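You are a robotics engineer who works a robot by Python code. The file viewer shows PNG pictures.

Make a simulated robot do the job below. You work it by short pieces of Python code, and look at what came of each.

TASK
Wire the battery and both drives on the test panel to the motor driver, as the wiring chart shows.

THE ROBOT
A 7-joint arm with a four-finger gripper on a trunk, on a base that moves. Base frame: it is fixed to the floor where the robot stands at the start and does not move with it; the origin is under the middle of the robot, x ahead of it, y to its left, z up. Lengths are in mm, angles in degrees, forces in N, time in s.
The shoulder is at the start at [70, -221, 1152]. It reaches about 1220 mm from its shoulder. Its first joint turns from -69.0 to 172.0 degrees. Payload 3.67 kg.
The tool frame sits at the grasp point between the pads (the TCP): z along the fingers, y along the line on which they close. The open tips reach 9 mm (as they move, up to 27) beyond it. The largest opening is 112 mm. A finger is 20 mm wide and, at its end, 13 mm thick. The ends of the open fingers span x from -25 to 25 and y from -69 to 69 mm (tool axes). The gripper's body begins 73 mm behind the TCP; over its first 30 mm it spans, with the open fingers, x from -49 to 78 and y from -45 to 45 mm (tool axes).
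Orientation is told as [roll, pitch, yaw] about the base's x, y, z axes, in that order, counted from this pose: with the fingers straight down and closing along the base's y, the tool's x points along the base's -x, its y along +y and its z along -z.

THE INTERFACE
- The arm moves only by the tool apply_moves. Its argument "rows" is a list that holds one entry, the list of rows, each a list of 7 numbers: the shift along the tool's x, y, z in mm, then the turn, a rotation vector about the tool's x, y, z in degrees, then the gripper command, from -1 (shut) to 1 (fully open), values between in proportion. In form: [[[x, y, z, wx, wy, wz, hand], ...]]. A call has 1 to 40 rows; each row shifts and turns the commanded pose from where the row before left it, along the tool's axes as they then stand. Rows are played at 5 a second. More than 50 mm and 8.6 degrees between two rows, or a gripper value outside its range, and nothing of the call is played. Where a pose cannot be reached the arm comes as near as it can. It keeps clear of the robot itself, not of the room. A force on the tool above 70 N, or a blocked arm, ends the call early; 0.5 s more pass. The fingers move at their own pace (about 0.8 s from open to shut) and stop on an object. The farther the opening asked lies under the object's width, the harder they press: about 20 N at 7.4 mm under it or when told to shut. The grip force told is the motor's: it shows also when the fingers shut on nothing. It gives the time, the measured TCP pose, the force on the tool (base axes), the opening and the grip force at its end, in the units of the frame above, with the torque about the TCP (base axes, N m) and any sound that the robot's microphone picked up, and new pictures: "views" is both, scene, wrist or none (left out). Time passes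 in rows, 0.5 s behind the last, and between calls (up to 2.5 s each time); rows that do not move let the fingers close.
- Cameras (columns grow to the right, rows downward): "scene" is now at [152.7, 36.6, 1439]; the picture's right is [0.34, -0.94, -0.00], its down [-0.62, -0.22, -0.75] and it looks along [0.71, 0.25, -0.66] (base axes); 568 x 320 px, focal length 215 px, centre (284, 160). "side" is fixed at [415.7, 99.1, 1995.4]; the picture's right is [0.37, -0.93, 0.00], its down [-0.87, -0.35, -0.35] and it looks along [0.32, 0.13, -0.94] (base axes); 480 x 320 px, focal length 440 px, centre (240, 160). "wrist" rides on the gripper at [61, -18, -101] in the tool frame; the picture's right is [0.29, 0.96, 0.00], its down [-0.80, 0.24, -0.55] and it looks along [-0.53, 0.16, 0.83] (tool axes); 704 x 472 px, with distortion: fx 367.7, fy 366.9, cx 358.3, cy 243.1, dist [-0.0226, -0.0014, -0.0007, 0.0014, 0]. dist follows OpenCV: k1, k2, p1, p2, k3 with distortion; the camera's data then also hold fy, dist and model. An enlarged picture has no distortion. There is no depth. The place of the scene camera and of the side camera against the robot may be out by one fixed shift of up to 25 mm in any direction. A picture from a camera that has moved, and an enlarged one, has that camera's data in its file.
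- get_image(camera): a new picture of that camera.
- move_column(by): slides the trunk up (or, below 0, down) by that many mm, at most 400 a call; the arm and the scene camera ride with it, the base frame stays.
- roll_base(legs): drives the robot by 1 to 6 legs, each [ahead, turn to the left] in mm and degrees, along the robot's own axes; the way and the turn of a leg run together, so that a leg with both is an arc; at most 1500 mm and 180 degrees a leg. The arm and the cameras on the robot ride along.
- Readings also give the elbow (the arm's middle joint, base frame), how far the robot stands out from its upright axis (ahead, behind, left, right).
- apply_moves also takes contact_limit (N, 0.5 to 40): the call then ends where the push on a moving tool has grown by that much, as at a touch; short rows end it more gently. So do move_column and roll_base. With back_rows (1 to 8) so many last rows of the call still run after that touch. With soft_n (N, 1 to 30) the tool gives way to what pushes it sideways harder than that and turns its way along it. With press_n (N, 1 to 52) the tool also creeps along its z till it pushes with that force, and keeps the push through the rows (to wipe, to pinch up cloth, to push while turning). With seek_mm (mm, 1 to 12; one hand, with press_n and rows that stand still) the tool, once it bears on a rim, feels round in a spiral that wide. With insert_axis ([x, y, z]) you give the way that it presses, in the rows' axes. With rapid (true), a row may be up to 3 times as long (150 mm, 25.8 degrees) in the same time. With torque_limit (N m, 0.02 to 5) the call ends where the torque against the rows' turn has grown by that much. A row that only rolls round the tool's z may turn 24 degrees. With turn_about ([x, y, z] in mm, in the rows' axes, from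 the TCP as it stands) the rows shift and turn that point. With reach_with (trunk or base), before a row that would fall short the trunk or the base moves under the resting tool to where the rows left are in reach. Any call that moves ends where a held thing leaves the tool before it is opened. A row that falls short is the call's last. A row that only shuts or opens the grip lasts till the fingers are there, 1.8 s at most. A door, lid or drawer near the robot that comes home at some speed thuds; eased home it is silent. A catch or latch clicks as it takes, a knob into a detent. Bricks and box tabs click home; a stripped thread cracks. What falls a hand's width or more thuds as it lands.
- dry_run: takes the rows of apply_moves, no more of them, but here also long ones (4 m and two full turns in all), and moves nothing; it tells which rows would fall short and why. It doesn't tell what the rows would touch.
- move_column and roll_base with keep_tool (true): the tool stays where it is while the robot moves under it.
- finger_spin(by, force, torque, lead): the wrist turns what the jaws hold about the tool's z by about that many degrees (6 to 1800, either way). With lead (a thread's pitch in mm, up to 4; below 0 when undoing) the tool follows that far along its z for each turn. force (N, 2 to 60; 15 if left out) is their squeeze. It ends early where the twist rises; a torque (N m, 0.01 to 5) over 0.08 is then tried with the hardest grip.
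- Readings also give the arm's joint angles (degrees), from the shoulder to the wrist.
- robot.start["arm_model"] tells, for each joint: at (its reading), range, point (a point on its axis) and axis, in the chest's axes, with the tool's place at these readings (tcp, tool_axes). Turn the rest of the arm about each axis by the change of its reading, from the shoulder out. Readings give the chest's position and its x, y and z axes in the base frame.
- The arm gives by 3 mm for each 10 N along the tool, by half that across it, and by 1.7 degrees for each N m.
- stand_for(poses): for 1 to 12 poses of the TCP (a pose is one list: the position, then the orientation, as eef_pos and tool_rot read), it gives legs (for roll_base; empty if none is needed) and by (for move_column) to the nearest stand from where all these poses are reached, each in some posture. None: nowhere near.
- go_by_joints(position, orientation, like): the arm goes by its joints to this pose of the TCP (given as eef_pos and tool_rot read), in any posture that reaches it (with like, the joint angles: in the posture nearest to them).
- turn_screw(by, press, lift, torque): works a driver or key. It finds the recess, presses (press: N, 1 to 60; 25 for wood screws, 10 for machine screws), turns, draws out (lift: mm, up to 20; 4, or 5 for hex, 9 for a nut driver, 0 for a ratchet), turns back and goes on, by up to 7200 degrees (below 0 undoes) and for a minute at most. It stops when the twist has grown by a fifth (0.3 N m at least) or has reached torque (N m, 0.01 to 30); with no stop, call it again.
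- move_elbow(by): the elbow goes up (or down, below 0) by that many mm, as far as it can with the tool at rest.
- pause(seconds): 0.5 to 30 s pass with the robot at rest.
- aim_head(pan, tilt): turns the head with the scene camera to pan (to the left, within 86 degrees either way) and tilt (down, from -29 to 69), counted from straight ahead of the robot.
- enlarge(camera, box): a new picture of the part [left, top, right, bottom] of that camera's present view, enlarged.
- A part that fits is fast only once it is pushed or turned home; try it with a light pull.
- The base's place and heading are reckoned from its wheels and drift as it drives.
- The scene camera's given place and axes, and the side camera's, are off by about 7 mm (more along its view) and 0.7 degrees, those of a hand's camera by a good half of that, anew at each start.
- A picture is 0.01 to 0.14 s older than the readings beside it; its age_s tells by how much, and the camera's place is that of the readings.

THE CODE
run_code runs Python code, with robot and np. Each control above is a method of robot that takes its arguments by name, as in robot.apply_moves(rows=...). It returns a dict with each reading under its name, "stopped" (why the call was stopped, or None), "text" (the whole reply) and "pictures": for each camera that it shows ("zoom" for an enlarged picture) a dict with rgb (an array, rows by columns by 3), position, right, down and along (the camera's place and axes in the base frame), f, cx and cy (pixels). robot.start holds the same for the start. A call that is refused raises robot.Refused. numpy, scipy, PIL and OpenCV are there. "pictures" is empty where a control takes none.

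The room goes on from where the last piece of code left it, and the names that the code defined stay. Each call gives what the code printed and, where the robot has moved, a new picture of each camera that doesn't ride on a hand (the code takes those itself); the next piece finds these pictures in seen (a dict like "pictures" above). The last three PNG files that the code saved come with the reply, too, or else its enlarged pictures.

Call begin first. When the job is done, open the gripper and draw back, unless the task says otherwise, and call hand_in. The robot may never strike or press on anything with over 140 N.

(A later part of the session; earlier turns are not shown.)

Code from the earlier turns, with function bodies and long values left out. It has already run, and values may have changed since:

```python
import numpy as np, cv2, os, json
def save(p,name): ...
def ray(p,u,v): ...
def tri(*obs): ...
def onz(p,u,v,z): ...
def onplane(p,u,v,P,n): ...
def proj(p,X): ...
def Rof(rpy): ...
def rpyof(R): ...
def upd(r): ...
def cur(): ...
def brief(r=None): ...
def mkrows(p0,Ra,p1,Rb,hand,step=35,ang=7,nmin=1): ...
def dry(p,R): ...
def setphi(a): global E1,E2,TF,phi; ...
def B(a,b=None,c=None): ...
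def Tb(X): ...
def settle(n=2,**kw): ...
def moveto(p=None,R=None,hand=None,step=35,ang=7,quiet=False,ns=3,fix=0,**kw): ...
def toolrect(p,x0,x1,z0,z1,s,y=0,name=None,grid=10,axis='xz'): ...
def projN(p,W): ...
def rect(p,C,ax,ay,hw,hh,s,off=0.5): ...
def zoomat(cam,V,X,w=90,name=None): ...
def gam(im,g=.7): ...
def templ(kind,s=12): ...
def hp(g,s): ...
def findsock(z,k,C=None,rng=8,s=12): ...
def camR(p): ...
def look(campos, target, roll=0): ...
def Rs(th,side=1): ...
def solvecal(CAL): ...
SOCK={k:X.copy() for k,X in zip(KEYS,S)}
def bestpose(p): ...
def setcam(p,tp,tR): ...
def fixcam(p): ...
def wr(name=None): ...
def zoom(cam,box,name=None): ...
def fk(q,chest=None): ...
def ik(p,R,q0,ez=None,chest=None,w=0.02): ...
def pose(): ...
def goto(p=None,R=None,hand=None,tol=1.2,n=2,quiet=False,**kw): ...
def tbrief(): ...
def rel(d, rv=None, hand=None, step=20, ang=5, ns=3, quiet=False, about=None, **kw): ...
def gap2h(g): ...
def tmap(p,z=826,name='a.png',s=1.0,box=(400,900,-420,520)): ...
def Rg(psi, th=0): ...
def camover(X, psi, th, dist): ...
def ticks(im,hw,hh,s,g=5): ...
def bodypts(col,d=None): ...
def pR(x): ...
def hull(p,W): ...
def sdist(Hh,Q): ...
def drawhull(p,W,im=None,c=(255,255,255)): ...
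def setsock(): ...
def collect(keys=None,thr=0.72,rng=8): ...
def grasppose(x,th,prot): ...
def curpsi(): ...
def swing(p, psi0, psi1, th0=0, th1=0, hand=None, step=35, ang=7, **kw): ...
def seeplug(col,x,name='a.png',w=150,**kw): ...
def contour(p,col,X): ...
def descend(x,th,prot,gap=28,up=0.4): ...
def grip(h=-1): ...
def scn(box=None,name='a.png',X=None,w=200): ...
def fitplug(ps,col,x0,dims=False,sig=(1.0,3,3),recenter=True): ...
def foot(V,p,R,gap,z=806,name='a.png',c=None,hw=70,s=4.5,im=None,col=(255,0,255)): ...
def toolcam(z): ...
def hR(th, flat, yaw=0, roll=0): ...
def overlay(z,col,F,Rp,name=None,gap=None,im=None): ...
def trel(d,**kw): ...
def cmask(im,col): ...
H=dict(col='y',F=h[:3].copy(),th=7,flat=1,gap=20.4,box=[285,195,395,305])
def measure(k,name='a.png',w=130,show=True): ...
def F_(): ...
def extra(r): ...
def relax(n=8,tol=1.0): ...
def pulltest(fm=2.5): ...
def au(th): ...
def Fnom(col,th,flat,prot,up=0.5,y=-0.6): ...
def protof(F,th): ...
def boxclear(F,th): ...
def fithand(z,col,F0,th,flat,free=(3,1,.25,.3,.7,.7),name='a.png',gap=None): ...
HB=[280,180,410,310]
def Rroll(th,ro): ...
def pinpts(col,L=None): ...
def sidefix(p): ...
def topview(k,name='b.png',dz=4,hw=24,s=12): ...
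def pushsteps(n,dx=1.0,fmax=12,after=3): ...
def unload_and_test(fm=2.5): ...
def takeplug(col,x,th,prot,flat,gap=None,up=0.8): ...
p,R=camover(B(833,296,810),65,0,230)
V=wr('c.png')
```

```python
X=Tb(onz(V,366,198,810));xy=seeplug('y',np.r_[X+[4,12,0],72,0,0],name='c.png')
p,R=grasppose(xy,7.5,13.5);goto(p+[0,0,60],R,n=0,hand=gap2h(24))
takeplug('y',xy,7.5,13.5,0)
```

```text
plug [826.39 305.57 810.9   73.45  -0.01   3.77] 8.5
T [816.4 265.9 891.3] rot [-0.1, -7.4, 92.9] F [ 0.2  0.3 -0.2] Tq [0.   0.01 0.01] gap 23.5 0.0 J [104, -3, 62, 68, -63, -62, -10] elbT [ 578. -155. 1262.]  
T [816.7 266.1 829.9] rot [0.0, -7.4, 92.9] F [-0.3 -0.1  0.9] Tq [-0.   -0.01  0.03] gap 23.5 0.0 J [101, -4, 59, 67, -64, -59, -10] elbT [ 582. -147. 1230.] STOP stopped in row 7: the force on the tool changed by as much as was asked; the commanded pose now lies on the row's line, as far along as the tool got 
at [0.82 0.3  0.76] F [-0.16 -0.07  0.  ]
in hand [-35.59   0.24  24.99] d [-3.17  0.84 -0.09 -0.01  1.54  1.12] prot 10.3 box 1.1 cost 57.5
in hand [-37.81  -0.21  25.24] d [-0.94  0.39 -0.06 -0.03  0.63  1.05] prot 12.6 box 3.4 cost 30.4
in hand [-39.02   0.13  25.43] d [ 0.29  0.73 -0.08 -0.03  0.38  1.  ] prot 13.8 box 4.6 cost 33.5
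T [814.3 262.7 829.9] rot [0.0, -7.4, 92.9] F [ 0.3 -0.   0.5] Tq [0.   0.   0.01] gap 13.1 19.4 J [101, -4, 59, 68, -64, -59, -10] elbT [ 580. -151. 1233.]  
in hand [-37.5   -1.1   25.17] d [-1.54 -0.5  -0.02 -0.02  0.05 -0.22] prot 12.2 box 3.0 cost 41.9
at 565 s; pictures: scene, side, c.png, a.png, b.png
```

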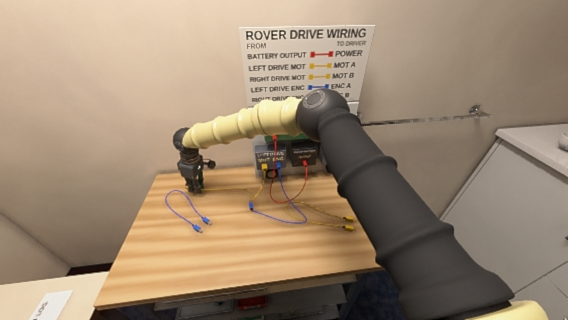

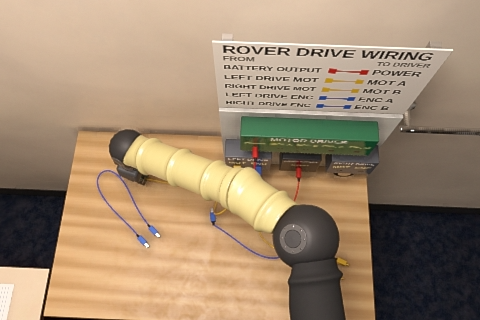

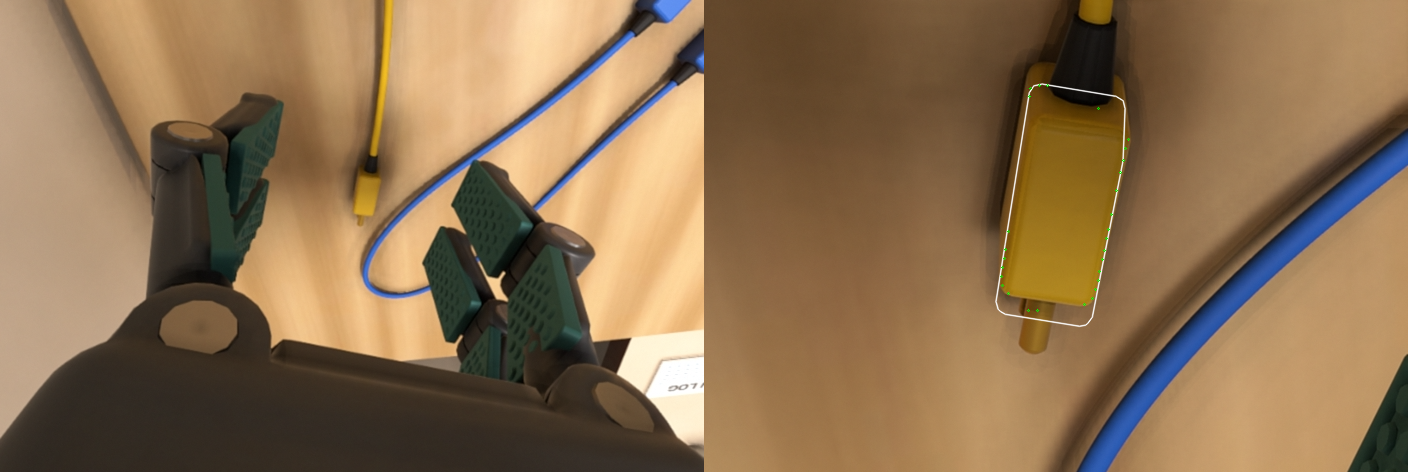

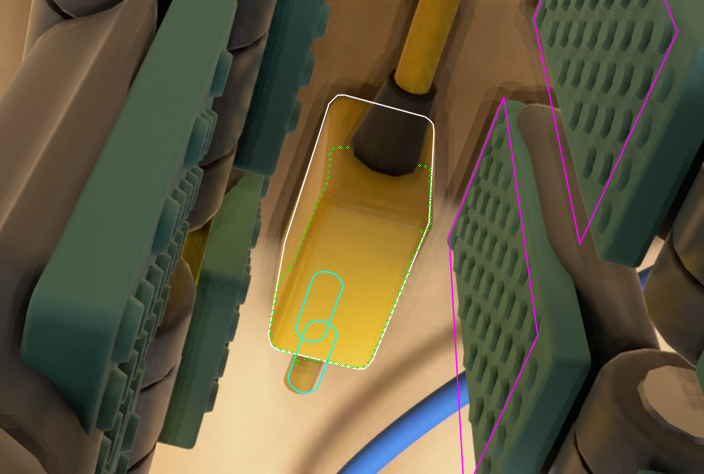

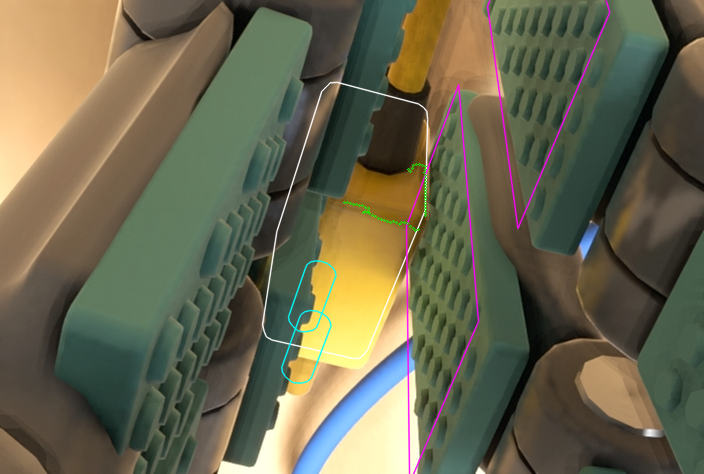

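```python
H['F']=np.array([-39.0,-0.4,25.4])
rel([-10,-10,90],step=8,quiet=True)
swing(B(720,140,1060),73,35,7.5,7.5,step=8,ang=3)
swing(B(690,20,1125),35,0,7.5,7.5,step=8,ang=3)
goto(B(690,-140,1125),Rroll(7.5,45),n=0,step=8,ang=3)
p=SOCK['MOTA']-75*E1-Rs(7.5)@H['F']
goto(p+[0,0,40],Rs(7.5),n=0,step=8,ang=3)
goto(p,Rs(7.5),n=0,step=5)
wr('a.png');F,Rp=fithand(zoom('wrist',HB),'y',H['F'],7.5,0,gap=13.1,name='b.png')
```

```text
T [ 719.   139.  1057.8] rot [-0.3, -7.8, 54.7] F [-0.3  0.1 -0.3] Tq [ 0.    0.   -0.02] gap 13.1 20.4 J [128, 10, 57, 96, -57, -60, 34] elbT [ 491. -280. 1450.]  
T [ 688.2   17.9 1126.2] rot [0.2, -7.5, 19.2] F [ 0.1  0.  -0.4] Tq [0.   0.   0.01] gap 13.1 19.2 J [141, 18, 49, 106, -52, -61, 63] elbT [ 406. -351. 1523.]  
T [ 692.5 -137.3 1124.5] rot [45.0, -5.4, 14.2] F [-0.1  0.1 -0.2] Tq [-0.02 -0.    0.03] gap 13.1 19.8 J [129, 56, 56, 114, -42, -45, 39] elbT [ 331. -634. 1334.]  
T [ 707.9 -139.8 1085.6] rot [90.1, 0.4, 12.4] F [-0.1 -0.4  0. ] Tq [ 0.    0.   -0.01] gap 13.1 20.1 J [85, 65, 88, 111, 3, -37, -9] elbT [ 321. -678. 1136.]  
T [ 708.8 -139.4 1047.6] rot [90.1, 0.0, 11.9] F [ 0.4  0.1 -0.4] Tq [-0.03 -0.03  0.  ] gap 13.1 19.7 J [81, 65, 88, 110, 4, -37, -14] elbT [ 325. -676. 1118.]  
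in hand [-41.32  -1.33  25.71] d [ 2.34 -0.93 -0.    0.    0.21  0.03] prot 16.1 box 6.9 cost 28.4
at 590 s; pictures: scene, side, a.png, b.png
```

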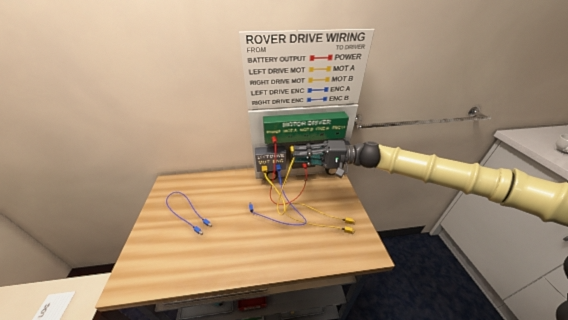

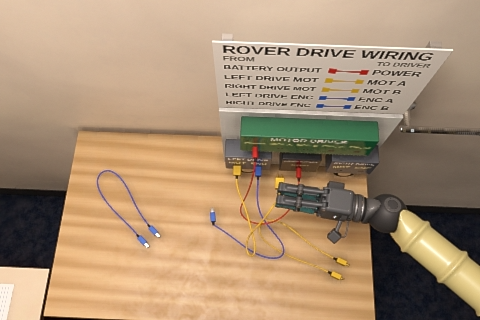

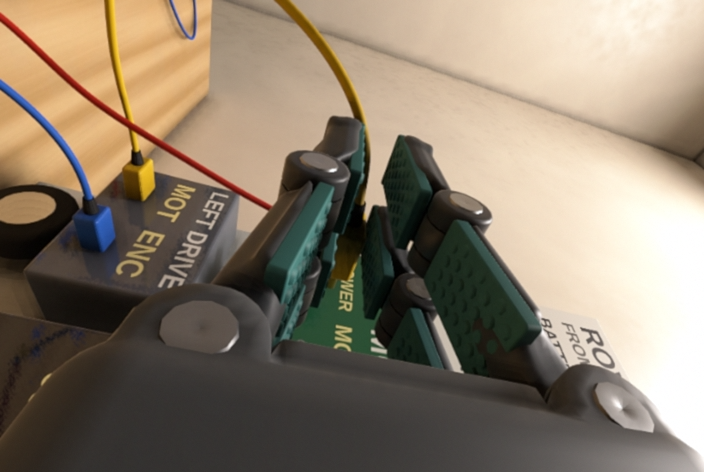

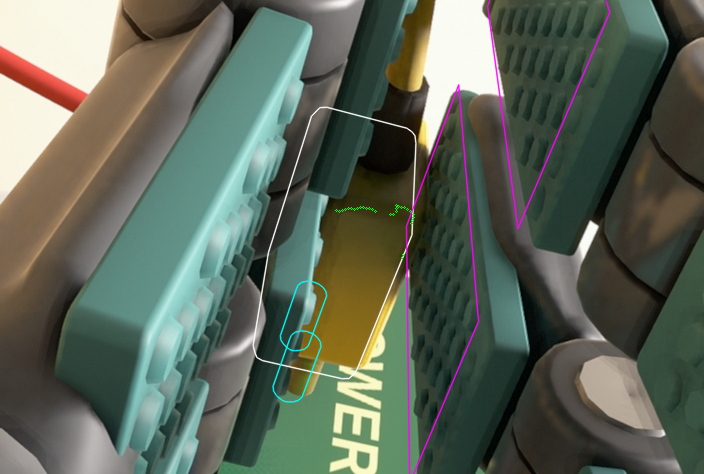

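```python
p0=Tb(pose()[0]);tg=Tb(SOCK['MOTA']-40*E1-Rs(7.5)@H['F']);rel(tg-p0,step=4,contact_limit=3)
o,s_=measure('MOTA','a.png')
rel([o[0]-10,o[1]*.7,o[2]*.7],step=3,contact_limit=3);o,s_=measure('MOTA','b.png',w=100);topview('MOTA','c.png',dz=0);
```

```text
T [ 743.7 -139.  1041.6] rot [90.1, 0.0, 11.9] F [ 0.  -0.3 -0.3] Tq [ 0.    0.01 -0.02] gap 13.1 20.5 J [82, 62, 88, 105, 4, -39, -14] elbT [ 346. -662. 1117.]  
MOTA: gap 29.16 de2 -1.04 dz 3.08 score 0.95 map [-1.  -1.3] yaw -0.12 pitch -0.03 roll -0.06
T [ 763.1 -138.7 1045.5] rot [90.1, 0.0, 11.9] F [ 0.1 -0.2 -0.1] Tq [-0.02  0.02 -0.02] gap 13.1 19.6 J [82, 60, 87, 102, 4, -40, -13] elbT [ 361. -653. 1118.]  
MOTA: gap 11.75 de2 0.13 dz -0.22 score 0.57 map [ 0.5 -0.1] yaw -0.15 pitch -0.01 roll -0.09
at 595 s; pictures: scene, side, a.png, b.png, c.png
```

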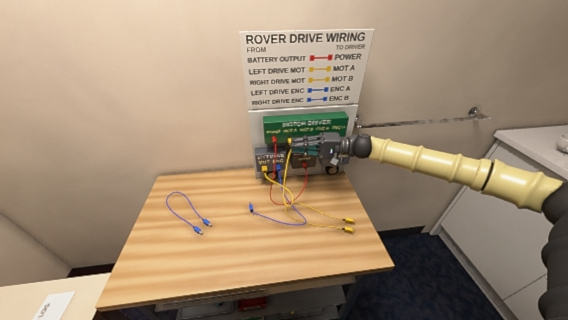

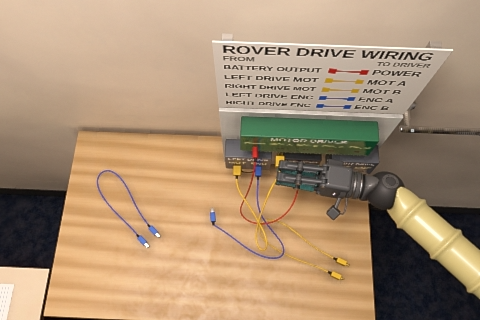

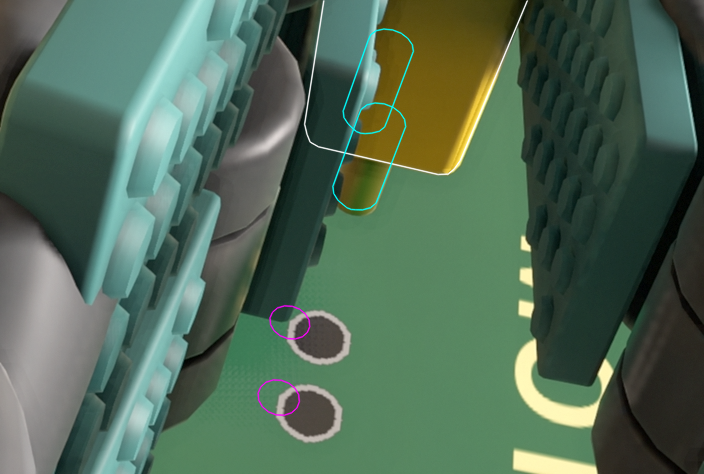

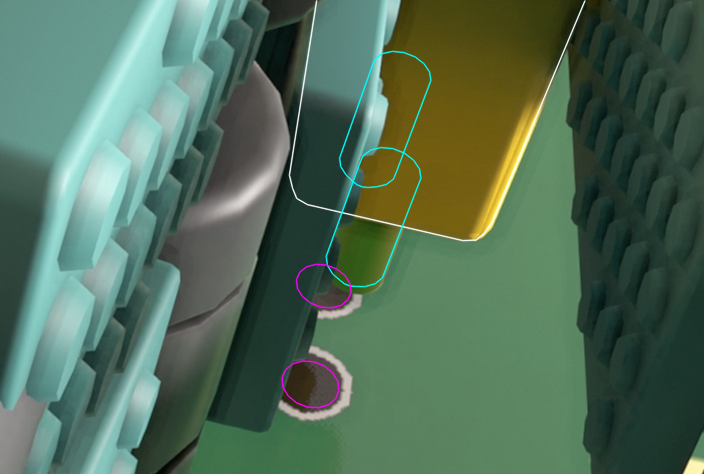

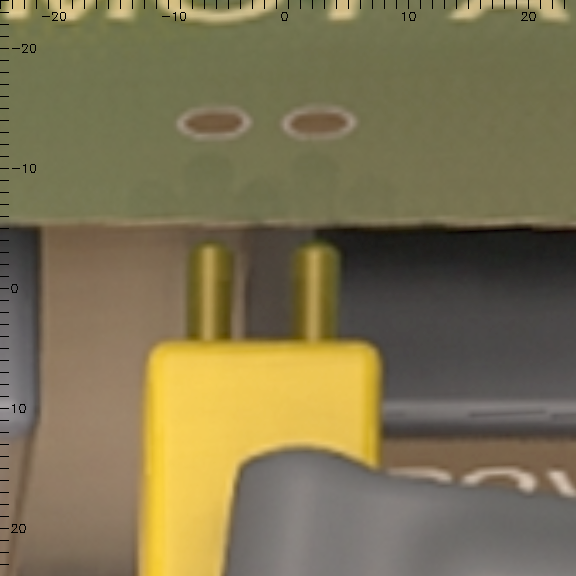

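```python
rel([7,-0.3,-0.1],step=2,contact_limit=3);o,s_=measure('MOTA',None,w=100);topview('MOTA','c.png',dz=0)
r=rel([8,0,0],step=0.7,contact_limit=3,ns=2)
pushsteps(3,fmax=6);o,s_=measure('MOTA','a.png',w=90);topview('MOTA','b.png',dz=0);
```

```text
T [ 769.4 -140.2 1045.1] rot [90.1, 0.0, 11.9] F [ 0.1 -0.3  0.2] Tq [-0.03 -0.03  0.  ] gap 13.1 20.2 J [82, 60, 87, 101, 4, -41, -13] elbT [ 364. -651. 1120.]  
MOTA: gap 3.63 de2 0.70 dz -0.31 score 0.36 map [-0.  -0.4] yaw -0.11 pitch 0.09 roll -0.04
T [ 775.4 -140.1 1044.9] rot [90.0, 0.1, 11.9] F [-0.7  0.2 -1.6] Tq [-0.04  0.12  0.01] gap 13.1 19.3 J [83, 59, 87, 100, 4, -41, -13] elbT [ 366. -648. 1116.] STOP stopped in row 8: the force on the tool changed by as much as was asked; the commanded pose now lies on the row's line, as far along as the tool got 
0 pos [ 775.2 -139.8 1044.7] F [-1.7 -0.6 -0.9] Tq [0.   0.   0.02] gap 13.1 []
1 pos [ 775.2 -139.8 1044.6] F [-1.5 -0.2  0.3] Tq [ 0.01 -0.03 -0.01] gap 13.1 []
2 pos [ 775.3 -139.1 1045. ] F [-3.1  0.2  0.3] Tq [ 0.05 -0.06  0.05] gap 13.1 []
MOTA: gap -1.80 de2 -0.03 dz -0.16 score 0.31 map [ 0.1 -0.6] yaw 0.01 pitch 0.05 roll -0.16
at 601 s; pictures: scene, side, c.png, a.png, b.png
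```

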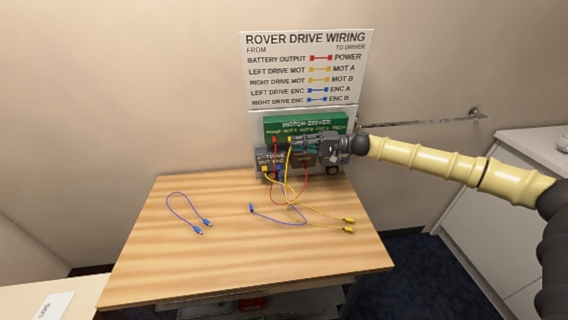

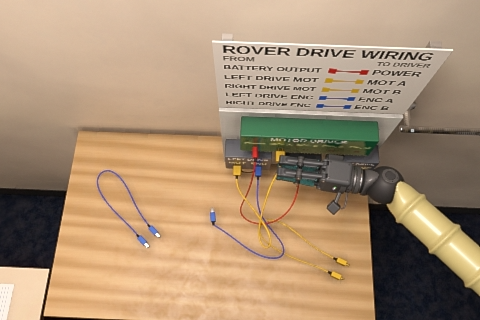

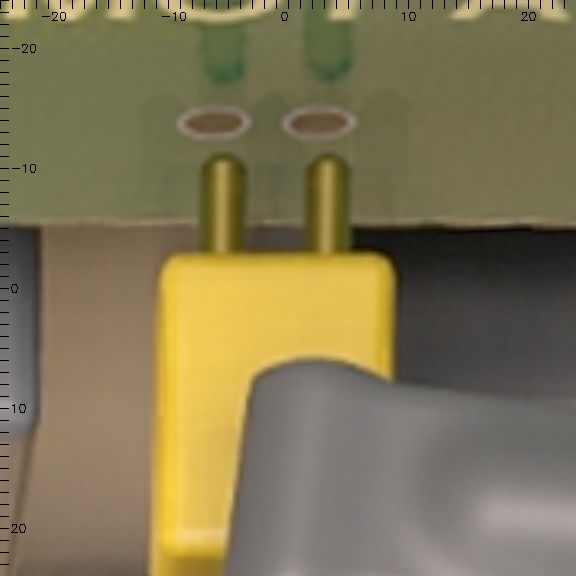

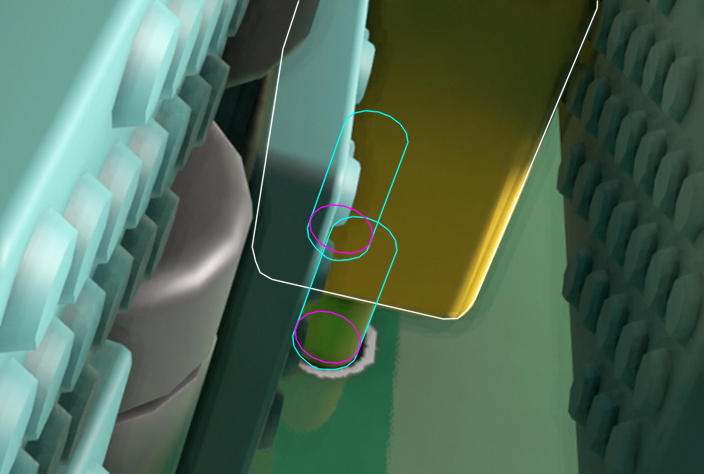

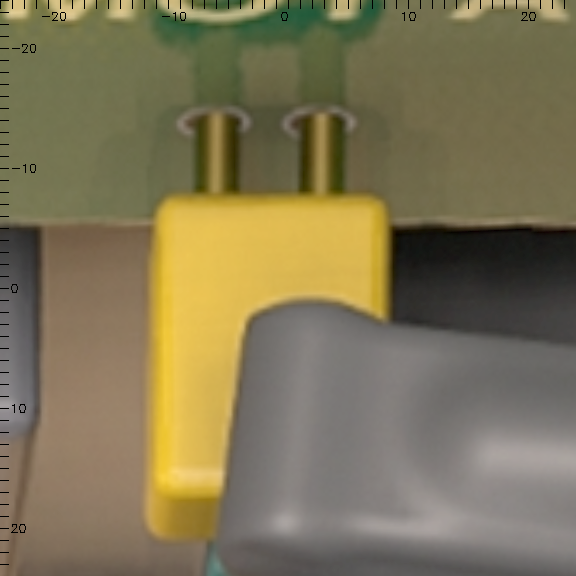

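```python
pushsteps(16,fmax=16);topview('MOTA','b.png',dz=0);
```

```text
0 pos [ 777.3 -140.  1044.8] F [-4.1 -0.   0.6] Tq [ 0.04 -0.01  0.07] gap 13.1 []
1 pos [ 778.3 -140.4 1045.5] F [-5.4  0.1 -0.9] Tq [-0.01  0.09  0.15] gap 13.1 []
2 pos [ 778.3 -139.4 1045.5] F [-7.  -0.7 -0.2] Tq [ 0.02 -0.04  0.12] gap 13.1 []
3 pos [ 779.1 -139.2 1044.7] F [-8.8 -1.1 -0. ] Tq [ 0.01 -0.    0.12] gap 13.1 []
4 pos [ 779.  -139.2 1045. ] F [-9.2  0.4 -0.1] Tq [ 0.03 -0.    0.24] gap 13.1 []
5 pos [ 779.9 -139.4 1045.4] F [-12.   -0.6  -1.9] Tq [0.   0.09 0.24] gap 13.1 []
6 pos [ 781.8 -139.4 1044.9] F [-8.7 -0.8 -0.6] Tq [ 0.02 -0.01  0.15] gap 13.1 []
7 pos [ 782.2 -138.7 1045.2] F [-9.   0.8 -1.2] Tq [0.06 0.02 0.2 ] gap 13.1 ['heard: snap']
8 pos [ 784.8 -139.6 1044.5] F [-9.2  0.5 -0.3] Tq [0.01 0.02 0.21] gap 13.1 []
9 pos [ 784.2 -139.6 1045.3] F [-10.2  -1.3  -2.2] Tq [-0.02  0.07  0.19] gap 13.1 []
10 pos [ 784.2 -139.6 1045.3] F [-10.7  -1.3  -2.2] Tq [-0.01  0.11  0.21] gap 13.1 []
at 612 s; pictures: scene, side, b.png
```

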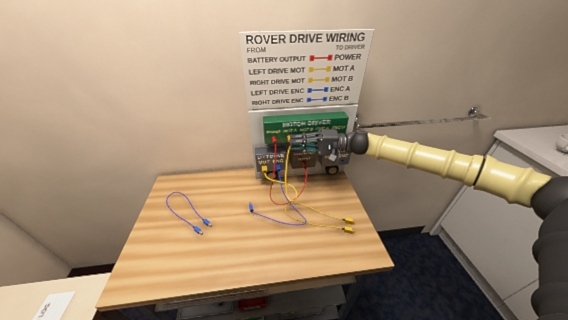

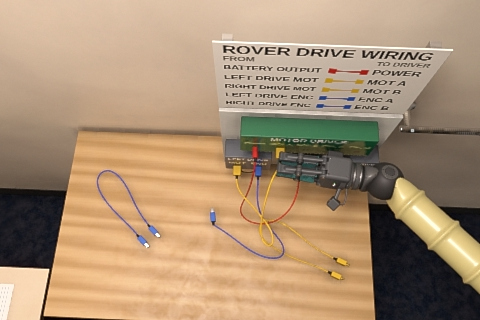

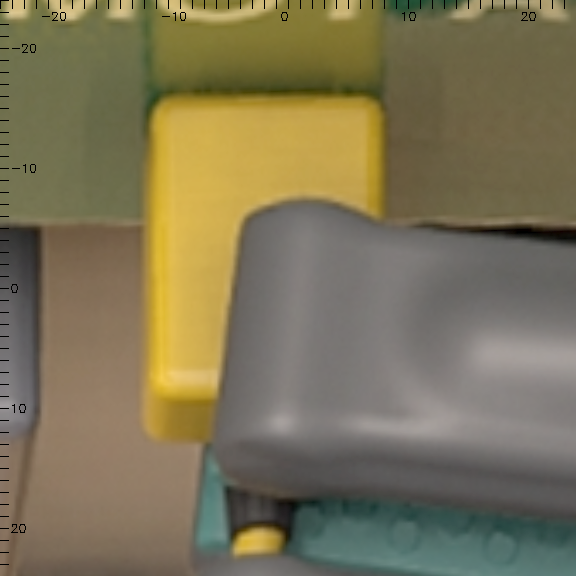

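```python
pushsteps(3,fmax=14.5);unload_and_test()
grip(gap2h(26));trel([3,0,-32],step=3,contact_limit=4)
rel([-40,-40,20],step=8);topview('MOTA','a.png',dz=0)
goto(B(640,-270,1080),Rg(0,0),n=0,step=15,ang=5)
cen=B(585,-305,810);p,R=camover(cen,-105,0,240);swing(p+[0,0,60],0,-105,hand=gap2h(90),step=15)
goto(p,R,n=0);V=wr('b.png')
```

```text
0 pos [ 784.5 -139.2 1044.8] F [-16.3  -1.6  -3.1] Tq [-0.04  0.09  0.28] gap 13.1 []
pull [4.8 1.9 1.3] moved [-0.1  0.4  0. ]
T [ 785.4 -138.4 1043.7] rot [90.5, -0.7, 11.8] F [-0.1  0.3  0.2] Tq [ 0.    0.   -0.01] gap 25.8 0.0 J [82, 58, 87, 99, 5, -42, -14] elbT [ 377. -642. 1119.]  
T [ 773.9 -171.3 1044.3] rot [90.2, -0.3, 11.7] F [ 0.2  0.1 -0.3] Tq [ 0.02  0.02 -0.01] gap 25.8 0.1 J [83, 61, 86, 100, 5, -44, -14] elbT [ 353. -656. 1125.]  
T [ 734.6 -210.7 1060.9] rot [90.2, -0.3, 11.7] F [-0.2  0.2  0.1] Tq [ 0.03  0.01 -0.02] gap 25.8 0.1 J [86, 68, 85, 104, 4, -46, -12] elbT [ 305. -687. 1131.]  
T [ 640.8 -268.6 1081.8] rot [0.0, 0.1, 19.5] F [-0.3 -0.1 -0.3] Tq [ 0.01  0.02 -0.02] gap 25.8 0.1 J [131, 56, 58, 116, -69, -83, 53] elbT [ 329. -633. 1346.]  
T [ 589.3 -259.4  977.2] rot [0.0, 0.1, -85.7] F [-0.2 -0.3 -0. ] Tq [ 0.03 -0.02 -0.02] gap 90.1 0.0 J [133, 55, 44, 126, -75, -70, 164] elbT [ 323. -632. 1352.]  
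T [ 590.5 -260.8  917.5] rot [0.3, 0.0, -85.1] F [ 0.1  0.2 -0.5] Tq [0.03 0.01 0.  ] gap 90.1 0.0 J [128, 54, 42, 126, -81, -66, 166] elbT [ 344. -629. 1330.]
at 637 s; pictures: scene, side, a.png, b.png
```

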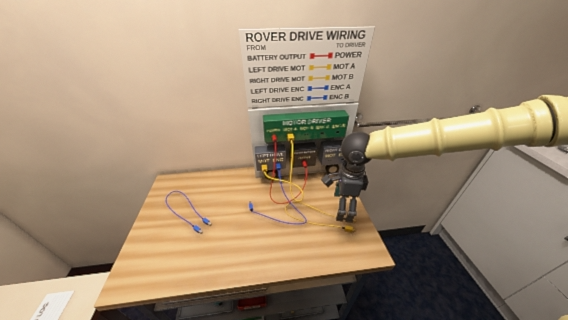

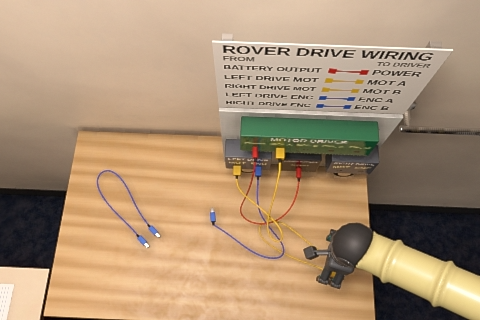

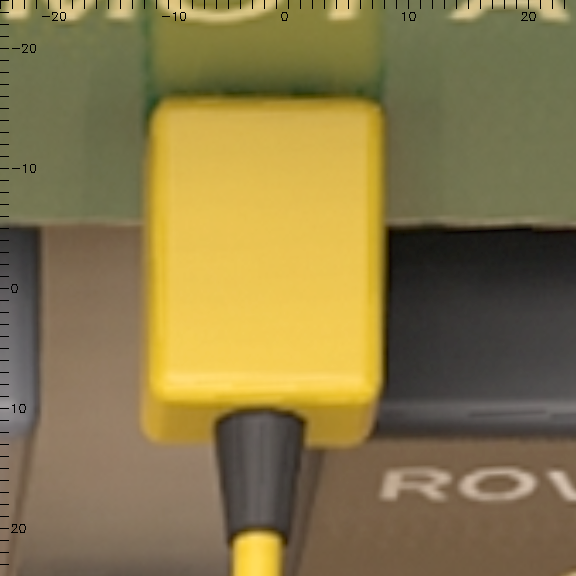

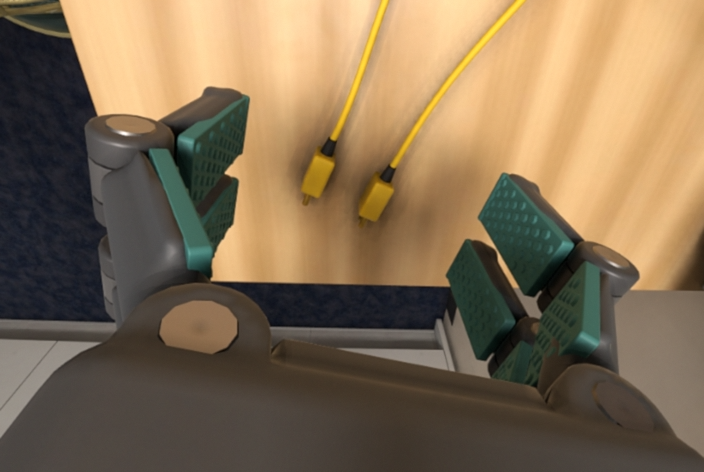

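```python
X=Tb(onz(V,377,198,812));xy=seeplug('y',np.r_[X+[-5,-11,0],-114,0,0],name='c.png')
upd(robot.move_elbow(by=100));tbrief()
p,R=grasppose(xy,6,12);print(dry(p,R));goto(p+[0,0,50],R,n=0,hand=gap2h(24))
takeplug('y',xy,6,12,0)
```

```text
plug [ 595.65 -316.78  810.75 -113.6    -0.06    1.53] 7.8
T [ 589.9 -259.1  918.6] rot [0.3, 0.0, -85.1] F [ 0.3  0.8 -0.4] Tq [-0.   -0.01  0.  ] gap 90.1 0.1 J [140, 42, 24, 126, -72, -50, 162] elbT [ 350. -555. 1434.]  
every row is in reach
T [ 612.3 -279.3  878.8] rot [0.0, -5.8, -94.2] F [ 0.7 -0.1 -0.2] Tq [-0.07  0.02  0.01] gap 23.9 0.0 J [136, 37, 22, 122, -72, -51, 169] elbT [ 391. -521. 1433.]  
T [ 612.9 -279.4  830.8] rot [-0.1, -5.9, -94.1] F [-0.1  0.6  1.2] Tq [ 0.02 -0.02  0.04] gap 23.9 0.0 J [131, 35, 21, 120, -76, -46, 172] elbT [ 420. -510. 1409.] STOP stopped in row 6: the force on the tool changed by as much as was asked; the commanded pose now lies on the row's line, as far along as the tool got 
at [-0.85  0.04  1.12] F [ 0.07 -0.07  0.01]
in hand [-36.94   0.58  23.49] d [-0.42  1.18 -0.03 -0.02  0.75  0.59] prot 11.6 box -0.6 cost 35.2
T [ 610.8 -281.2  830.8] rot [-0.2, -5.9, -94.1] F [-0.  -0.1 -0.2] Tq [ 0.   -0.02  0.  ] gap 13.2 20.2 J [131, 35, 21, 120, -76, -46, 172] elbT [ 422. -510. 1410.]  
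in hand [-35.72  -2.62  23.37] d [-1.23 -2.02 -0.03 -0.01  0.3   0.19] prot 10.4 box -1.8 cost 49.5
at 649 s; pictures: scene, side, c.png, a.png, b.png
```

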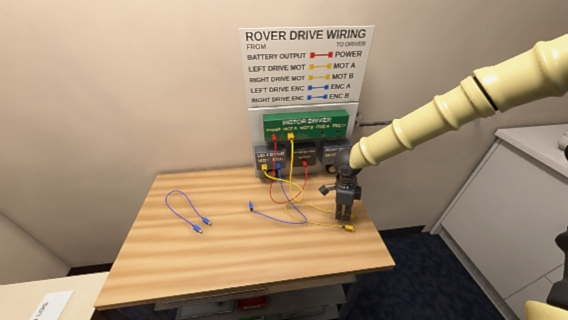

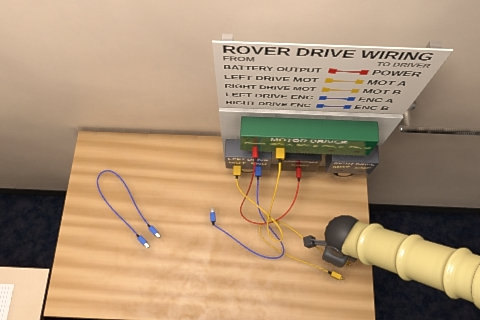

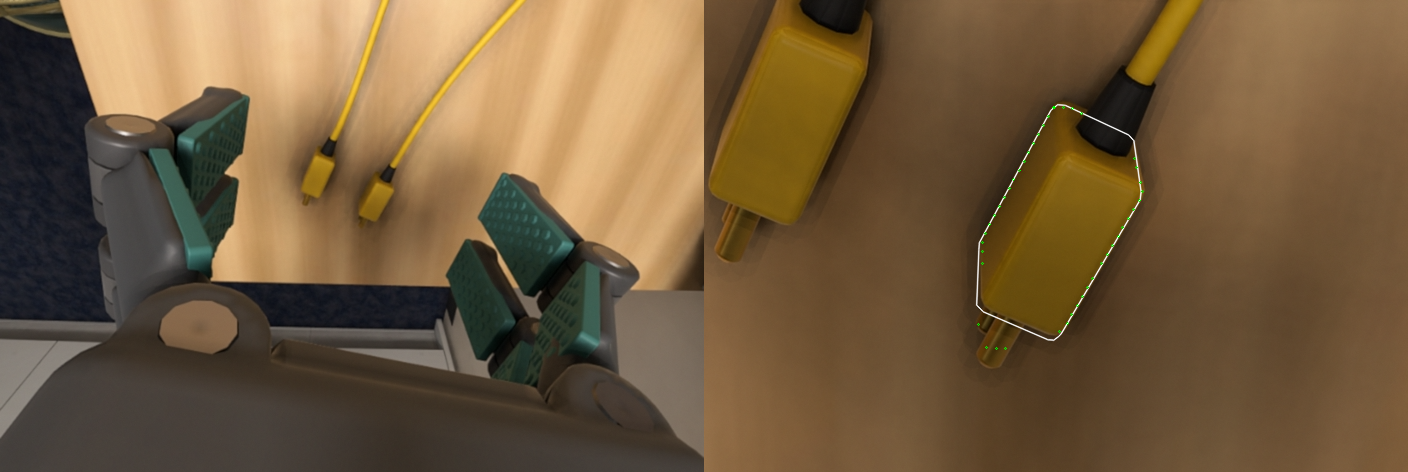

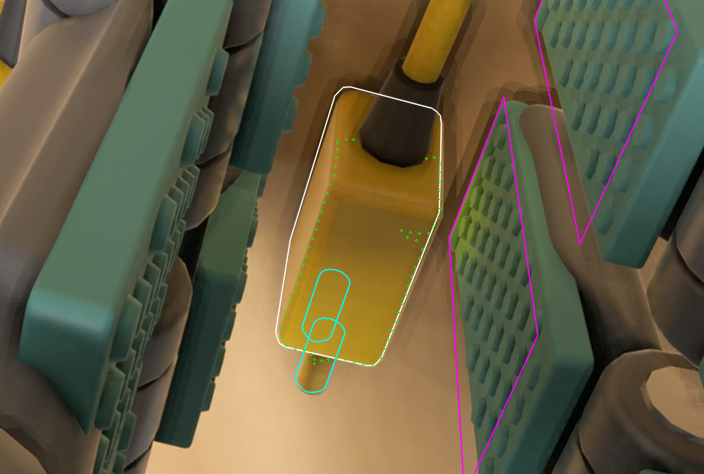

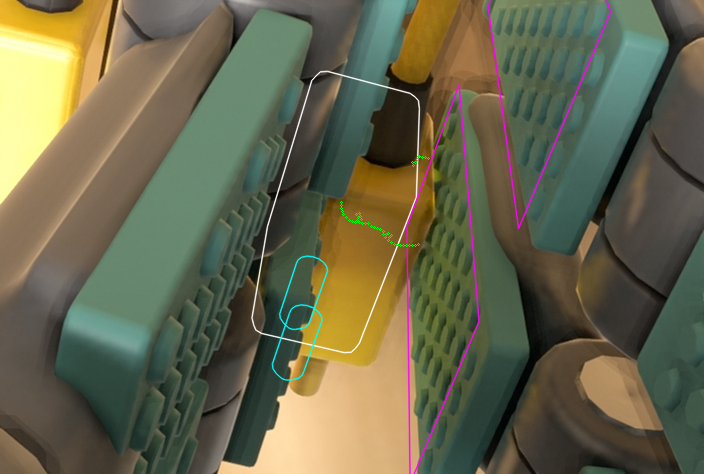

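```python
H['F']=np.array([-37.0,-0.3,23.5])
rel([5,0,70],step=8,quiet=True)
swing(B(690,-295,935),-114,0,6,6,step=8,ang=3)
p=SOCK['RMOT']-70*E1-Rs(6)@H['F'];print(dry(p,Rs(6)))
goto(p+[0,0,15],Rroll(6,45),n=0,step=8,ang=3)
goto(p,Rs(6),n=0,step=8,ang=3)
wr('a.png')
p0=Tb(pose()[0]);tg=Tb(SOCK['RMOT']-40*E1-Rs(6)@H['F']);rel(tg-p0,step=4,contact_limit=3)
o,s_=measure('RMOT','b.png');topview('RMOT','c.png',dz=0);
```

```text
T [ 690.5 -292.9  935.8] rot [-0.1, -5.9, 19.5] F [ 0.2  0.2 -0.4] Tq [-0.01 -0.03 -0.01] gap 13.2 19.7 J [132, 48, 35, 115, -77, -58, 52] elbT [ 363. -592. 1377.]  
every row is in reach
T [ 716.4 -308.1  926.5] rot [44.8, -4.7, 15.0] F [ 0.   0.5 -0.2] Tq [-0.02 -0.02 -0.01] gap 13.2 20.2 J [115, 67, 51, 105, -40, -47, 13] elbT [ 293. -687. 1229.]  
T [ 717.3 -303.8  910.5] rot [90.3, 0.3, 13.7] F [-0.1  0.  -0.1] Tq [ 0.03 -0.   -0.03] gap 13.2 20.2 J [85, 68, 69, 94, 12, -60, -29] elbT [ 294. -691. 1119.]  
T [ 747.  -308.1  909.7] rot [90.2, 0.3, 13.7] F [0.1 0.5 0. ] Tq [-0.03 -0.02  0.03] gap 13.2 19.5 J [85, 66, 69, 90, 12, -62, -28] elbT [ 317. -682. 1114.]  
RMOT: gap 29.31 de2 1.12 dz -0.31 score 0.84 map [-0.9 -0.6] yaw 0.16 pitch -0.38 roll -0.31
at 671 s; pictures: scene, side, a.png, b.png, c.png
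```

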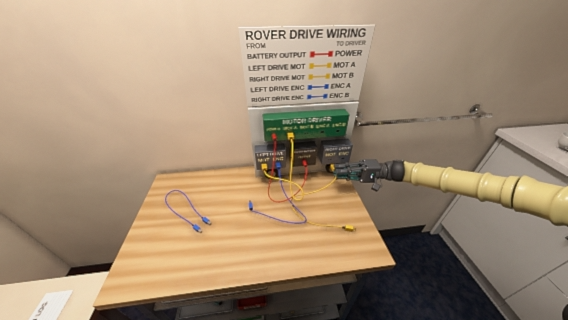

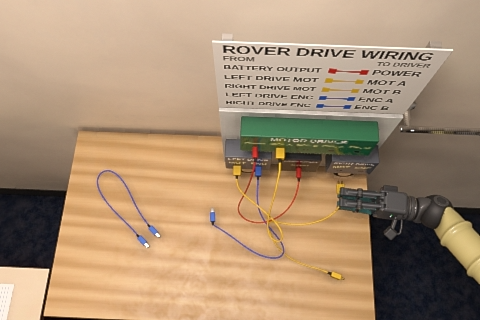

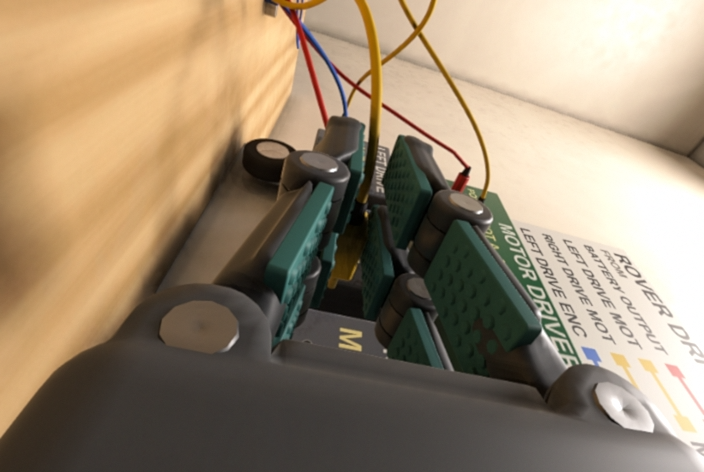

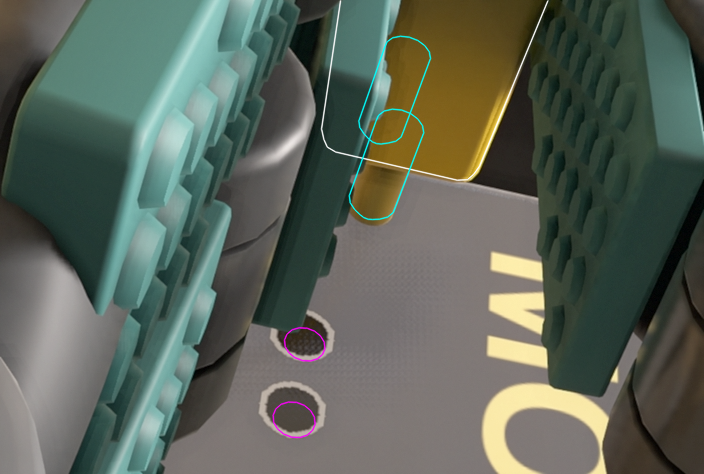

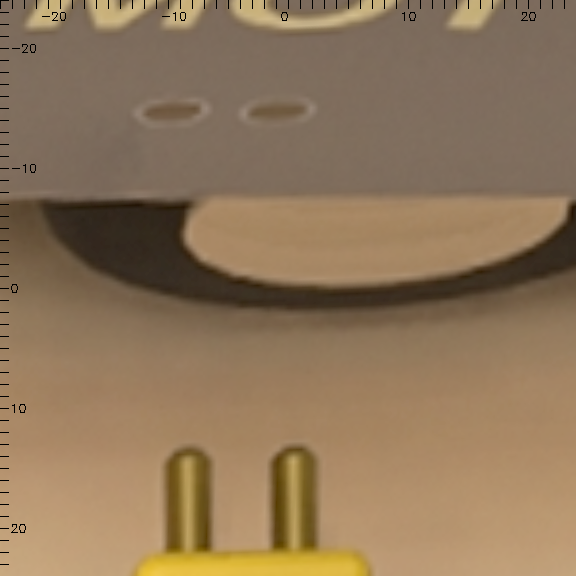

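```python
rel([o[0]-11,1.0,-0.2],rv=[-0.25,-0.3,-0.1],step=3,contact_limit=3);o,s_=measure('RMOT',None,w=100)
rel([o[0]-4.5,o[1]*.5,o[2]*.5],step=2,contact_limit=3);o,s_=measure('RMOT','a.png',w=100);topview('RMOT','c.png',dz=0);
```

```text
T [ 765.8 -305.9  911.2] rot [89.7, -0.1, 13.3] F [-0.2  0.2 -0.1] Tq [-0.   -0.01  0.03] gap 13.2 19.5 J [83, 64, 72, 87, 12, -62, -28] elbT [ 326. -671. 1115.]  
RMOT: gap 11.43 de2 -0.27 dz -1.61 score 0.47 map [-1.2 -0. ] yaw -0.33 pitch 0.04 roll 0.22
T [ 772.1 -305.6  910.4] rot [89.7, -0.1, 13.3] F [ 0.   0.2 -0.1] Tq [-0.03 -0.02  0.01] gap 13.2 19.8 J [83, 64, 72, 86, 12, -63, -28] elbT [ 332. -669. 1114.]  
RMOT: gap 4.38 de2 -0.58 dz -0.00 score 0.51 map [-0.7 -0.4] yaw -0.24 pitch 0.00 roll 0.21
at 674 s; pictures: scene, side, a.png, c.png
```

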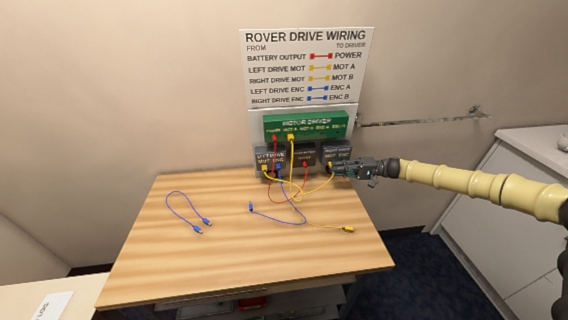

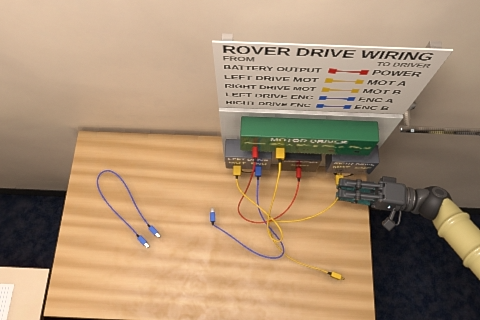

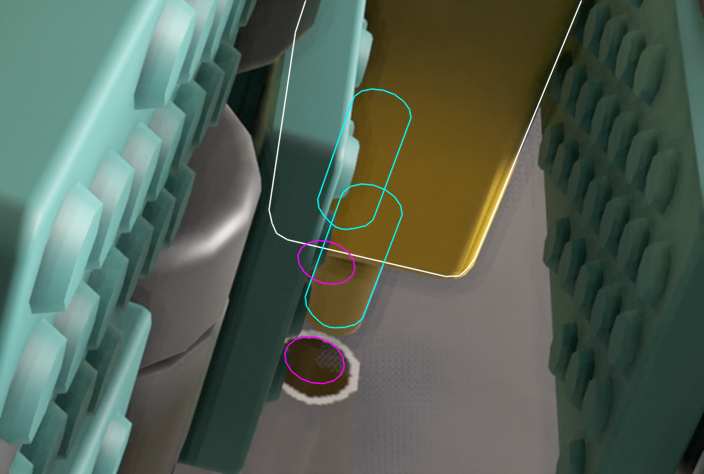

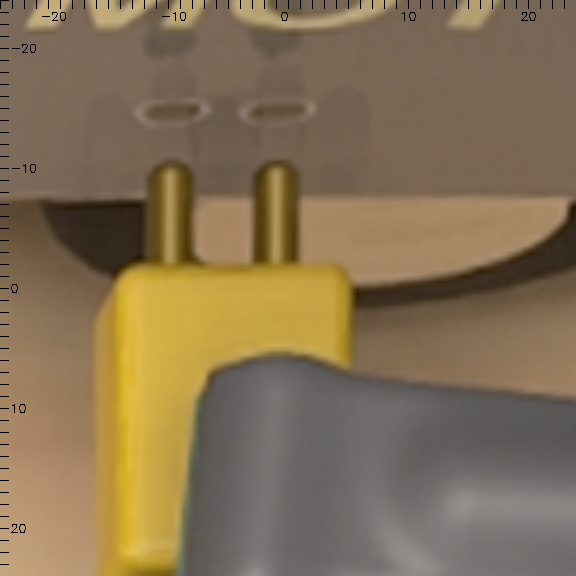

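```python
def enter(k,dz=0):
    r=rel([9,0,0],step=0.7,contact_limit=3,ns=2)
    pushsteps(4,fmax=6.5);o,s_=measure(k,'a.png',w=90)
    return o[0]
g=enter('RMOT')
if g<-1.6:
    hd=pushsteps(17,fmax=15.5,after=5)
topview('RMOT','b.png',dz=0);
```

```text
T [ 776.9 -306.3  910.1] rot [89.9, -0.1, 13.4] F [-1.8 -0.7  2. ] Tq [ 0.02 -0.02  0.02] gap 13.2 19.8 J [83, 63, 72, 85, 12, -63, -28] elbT [ 339. -666. 1110.] STOP stopped in row 12: the force on the tool changed by as much as was asked; the commanded pose now lies on the row's line, as far along as the tool got 
0 pos [ 777.4 -306.4  910.4] F [-0.9  1.2  1.4] Tq [ 0.05 -0.09  0.09] gap 13.2 []
1 pos [ 779.  -305.8  909.9] F [-4.5  0.4 -0.8] Tq [ 0.02 -0.01  0.07] gap 13.2 []
2 pos [ 780.2 -307.1  909.3] F [-5.6  0.7  1.2] Tq [ 0.1  -0.07  0.14] gap 13.2 []
3 pos [ 780.  -306.9  909.4] F [-7.  -0.5 -0. ] Tq [0.1  0.01 0.15] gap 13.2 []
RMOT: gap -3.75 de2 0.11 dz -0.05 score 0.25 map [-0.9 -0.9] yaw 0.16 pitch 0.12 roll -0.03
0 pos [ 780.7 -305.6  909.2] F [-6.9  0.1  1.3] Tq [ 0.13 -0.13  0.15] gap 13.2 []
1 pos [ 781.6 -305.9  909.6] F [-7.7 -0.3  1.8] Tq [ 0.11 -0.08  0.13] gap 13.2 []
2 pos [ 781.5 -306.2  910.1] F [-9.9 -0.9 -1.5] Tq [0.04 0.09 0.1 ] gap 13.2 []
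3 pos [ 782.3 -306.1  910. ] F [-10.9  -0.8  -1. ] Tq [0.05 0.01 0.16] gap 13.2 []
4 pos [ 784.5 -305.5  910. ] F [-9.2 -0.8 -0.1] Tq [0.03 0.02 0.15] gap 13.2 []
5 pos [ 785.3 -305.4  910.3] F [-9.1 -0.4 -2.2] Tq [0.04 0.1  0.18] gap 13.2 []
6 pos [ 785.9 -305.5  910.3] F [-9.2  1.  -0.5] Tq [ 0.08 -0.02  0.26] gap 13.2 ['heard: snap']
7 pos [ 786.3 -305.4  910.3] F [-10.1   0.4  -0.4] Tq [0.08 0.07 0.19] gap 13.2 []
8 pos [ 786.3 -305.4  910.2] F [-11.6  -0.3  -0.6] Tq [0.04 0.01 0.19] gap 13.2 []
9 pos [ 786.4 -305.4  910.3] F [-14.9   0.1  -0.1] Tq [-0.    0.02  0.24] gap 13.2 []
10 pos [ 786.6 -305.6  910.5] F [-17.8   0.3  -0.7] Tq [0.03 0.04 0.25] gap 13.2 []
at 691 s; pictures: scene, side, a.png, b.png
```

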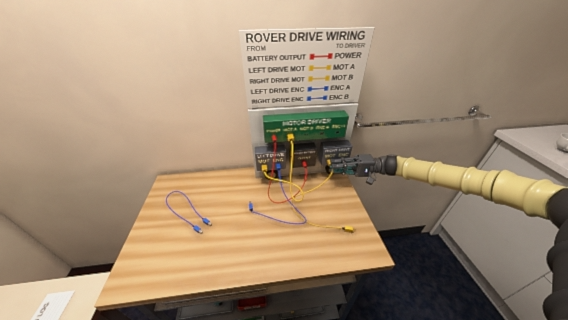

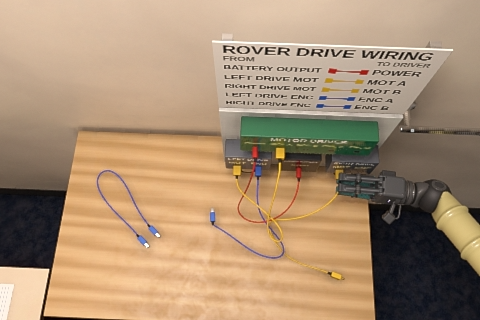

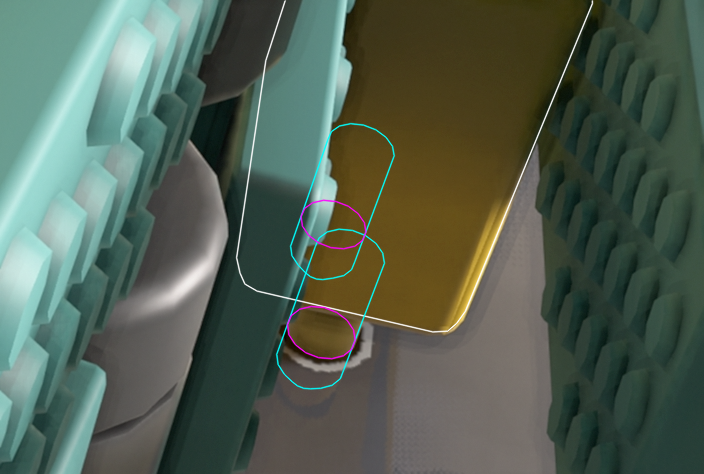

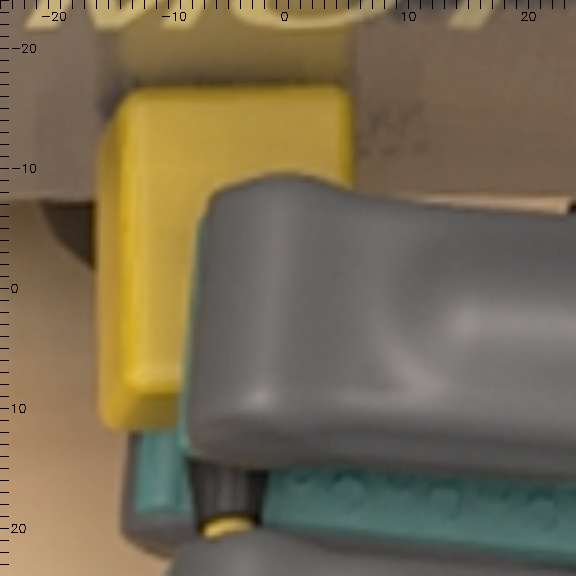

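```python
unload_and_test()
grip(gap2h(26));trel([3,0,-35],step=3,contact_limit=4)
rel([-40,-40,40],step=8)
zoom('side',[195,140,355,290],'a.png');scn(X=B(680,-130,880),w=130,name='b.png')
```

```text
pull [ 2.7 -0.6  1.5] moved [ 0.3 -0.6 -0. ]
T [ 785.9 -306.1  910.1] rot [90.0, -0.2, 13.3] F [0.6 0.2 0.1] Tq [-0.02  0.02  0.  ] gap 25.9 0.0 J [83, 62, 72, 84, 12, -64, -28] elbT [ 345. -662. 1111.]  
T [ 782.  -341.6  910.4] rot [90.0, -0.2, 13.3] F [ 0.1  0.4 -0.4] Tq [-0.02 -0.    0.  ] gap 25.9 0.0 J [84, 64, 71, 82, 12, -67, -28] elbT [ 332. -668. 1112.]  
T [ 741.5 -381.   953. ] rot [90.0, -0.2, 13.3] F [ 0.3 -0.   0.2] Tq [ 0.01  0.01 -0.02] gap 25.9 0.1 J [88, 70, 70, 87, 10, -68, -24] elbT [ 282. -695. 1132.]
at 703 s; pictures: scene, side, a.png, b.png
```

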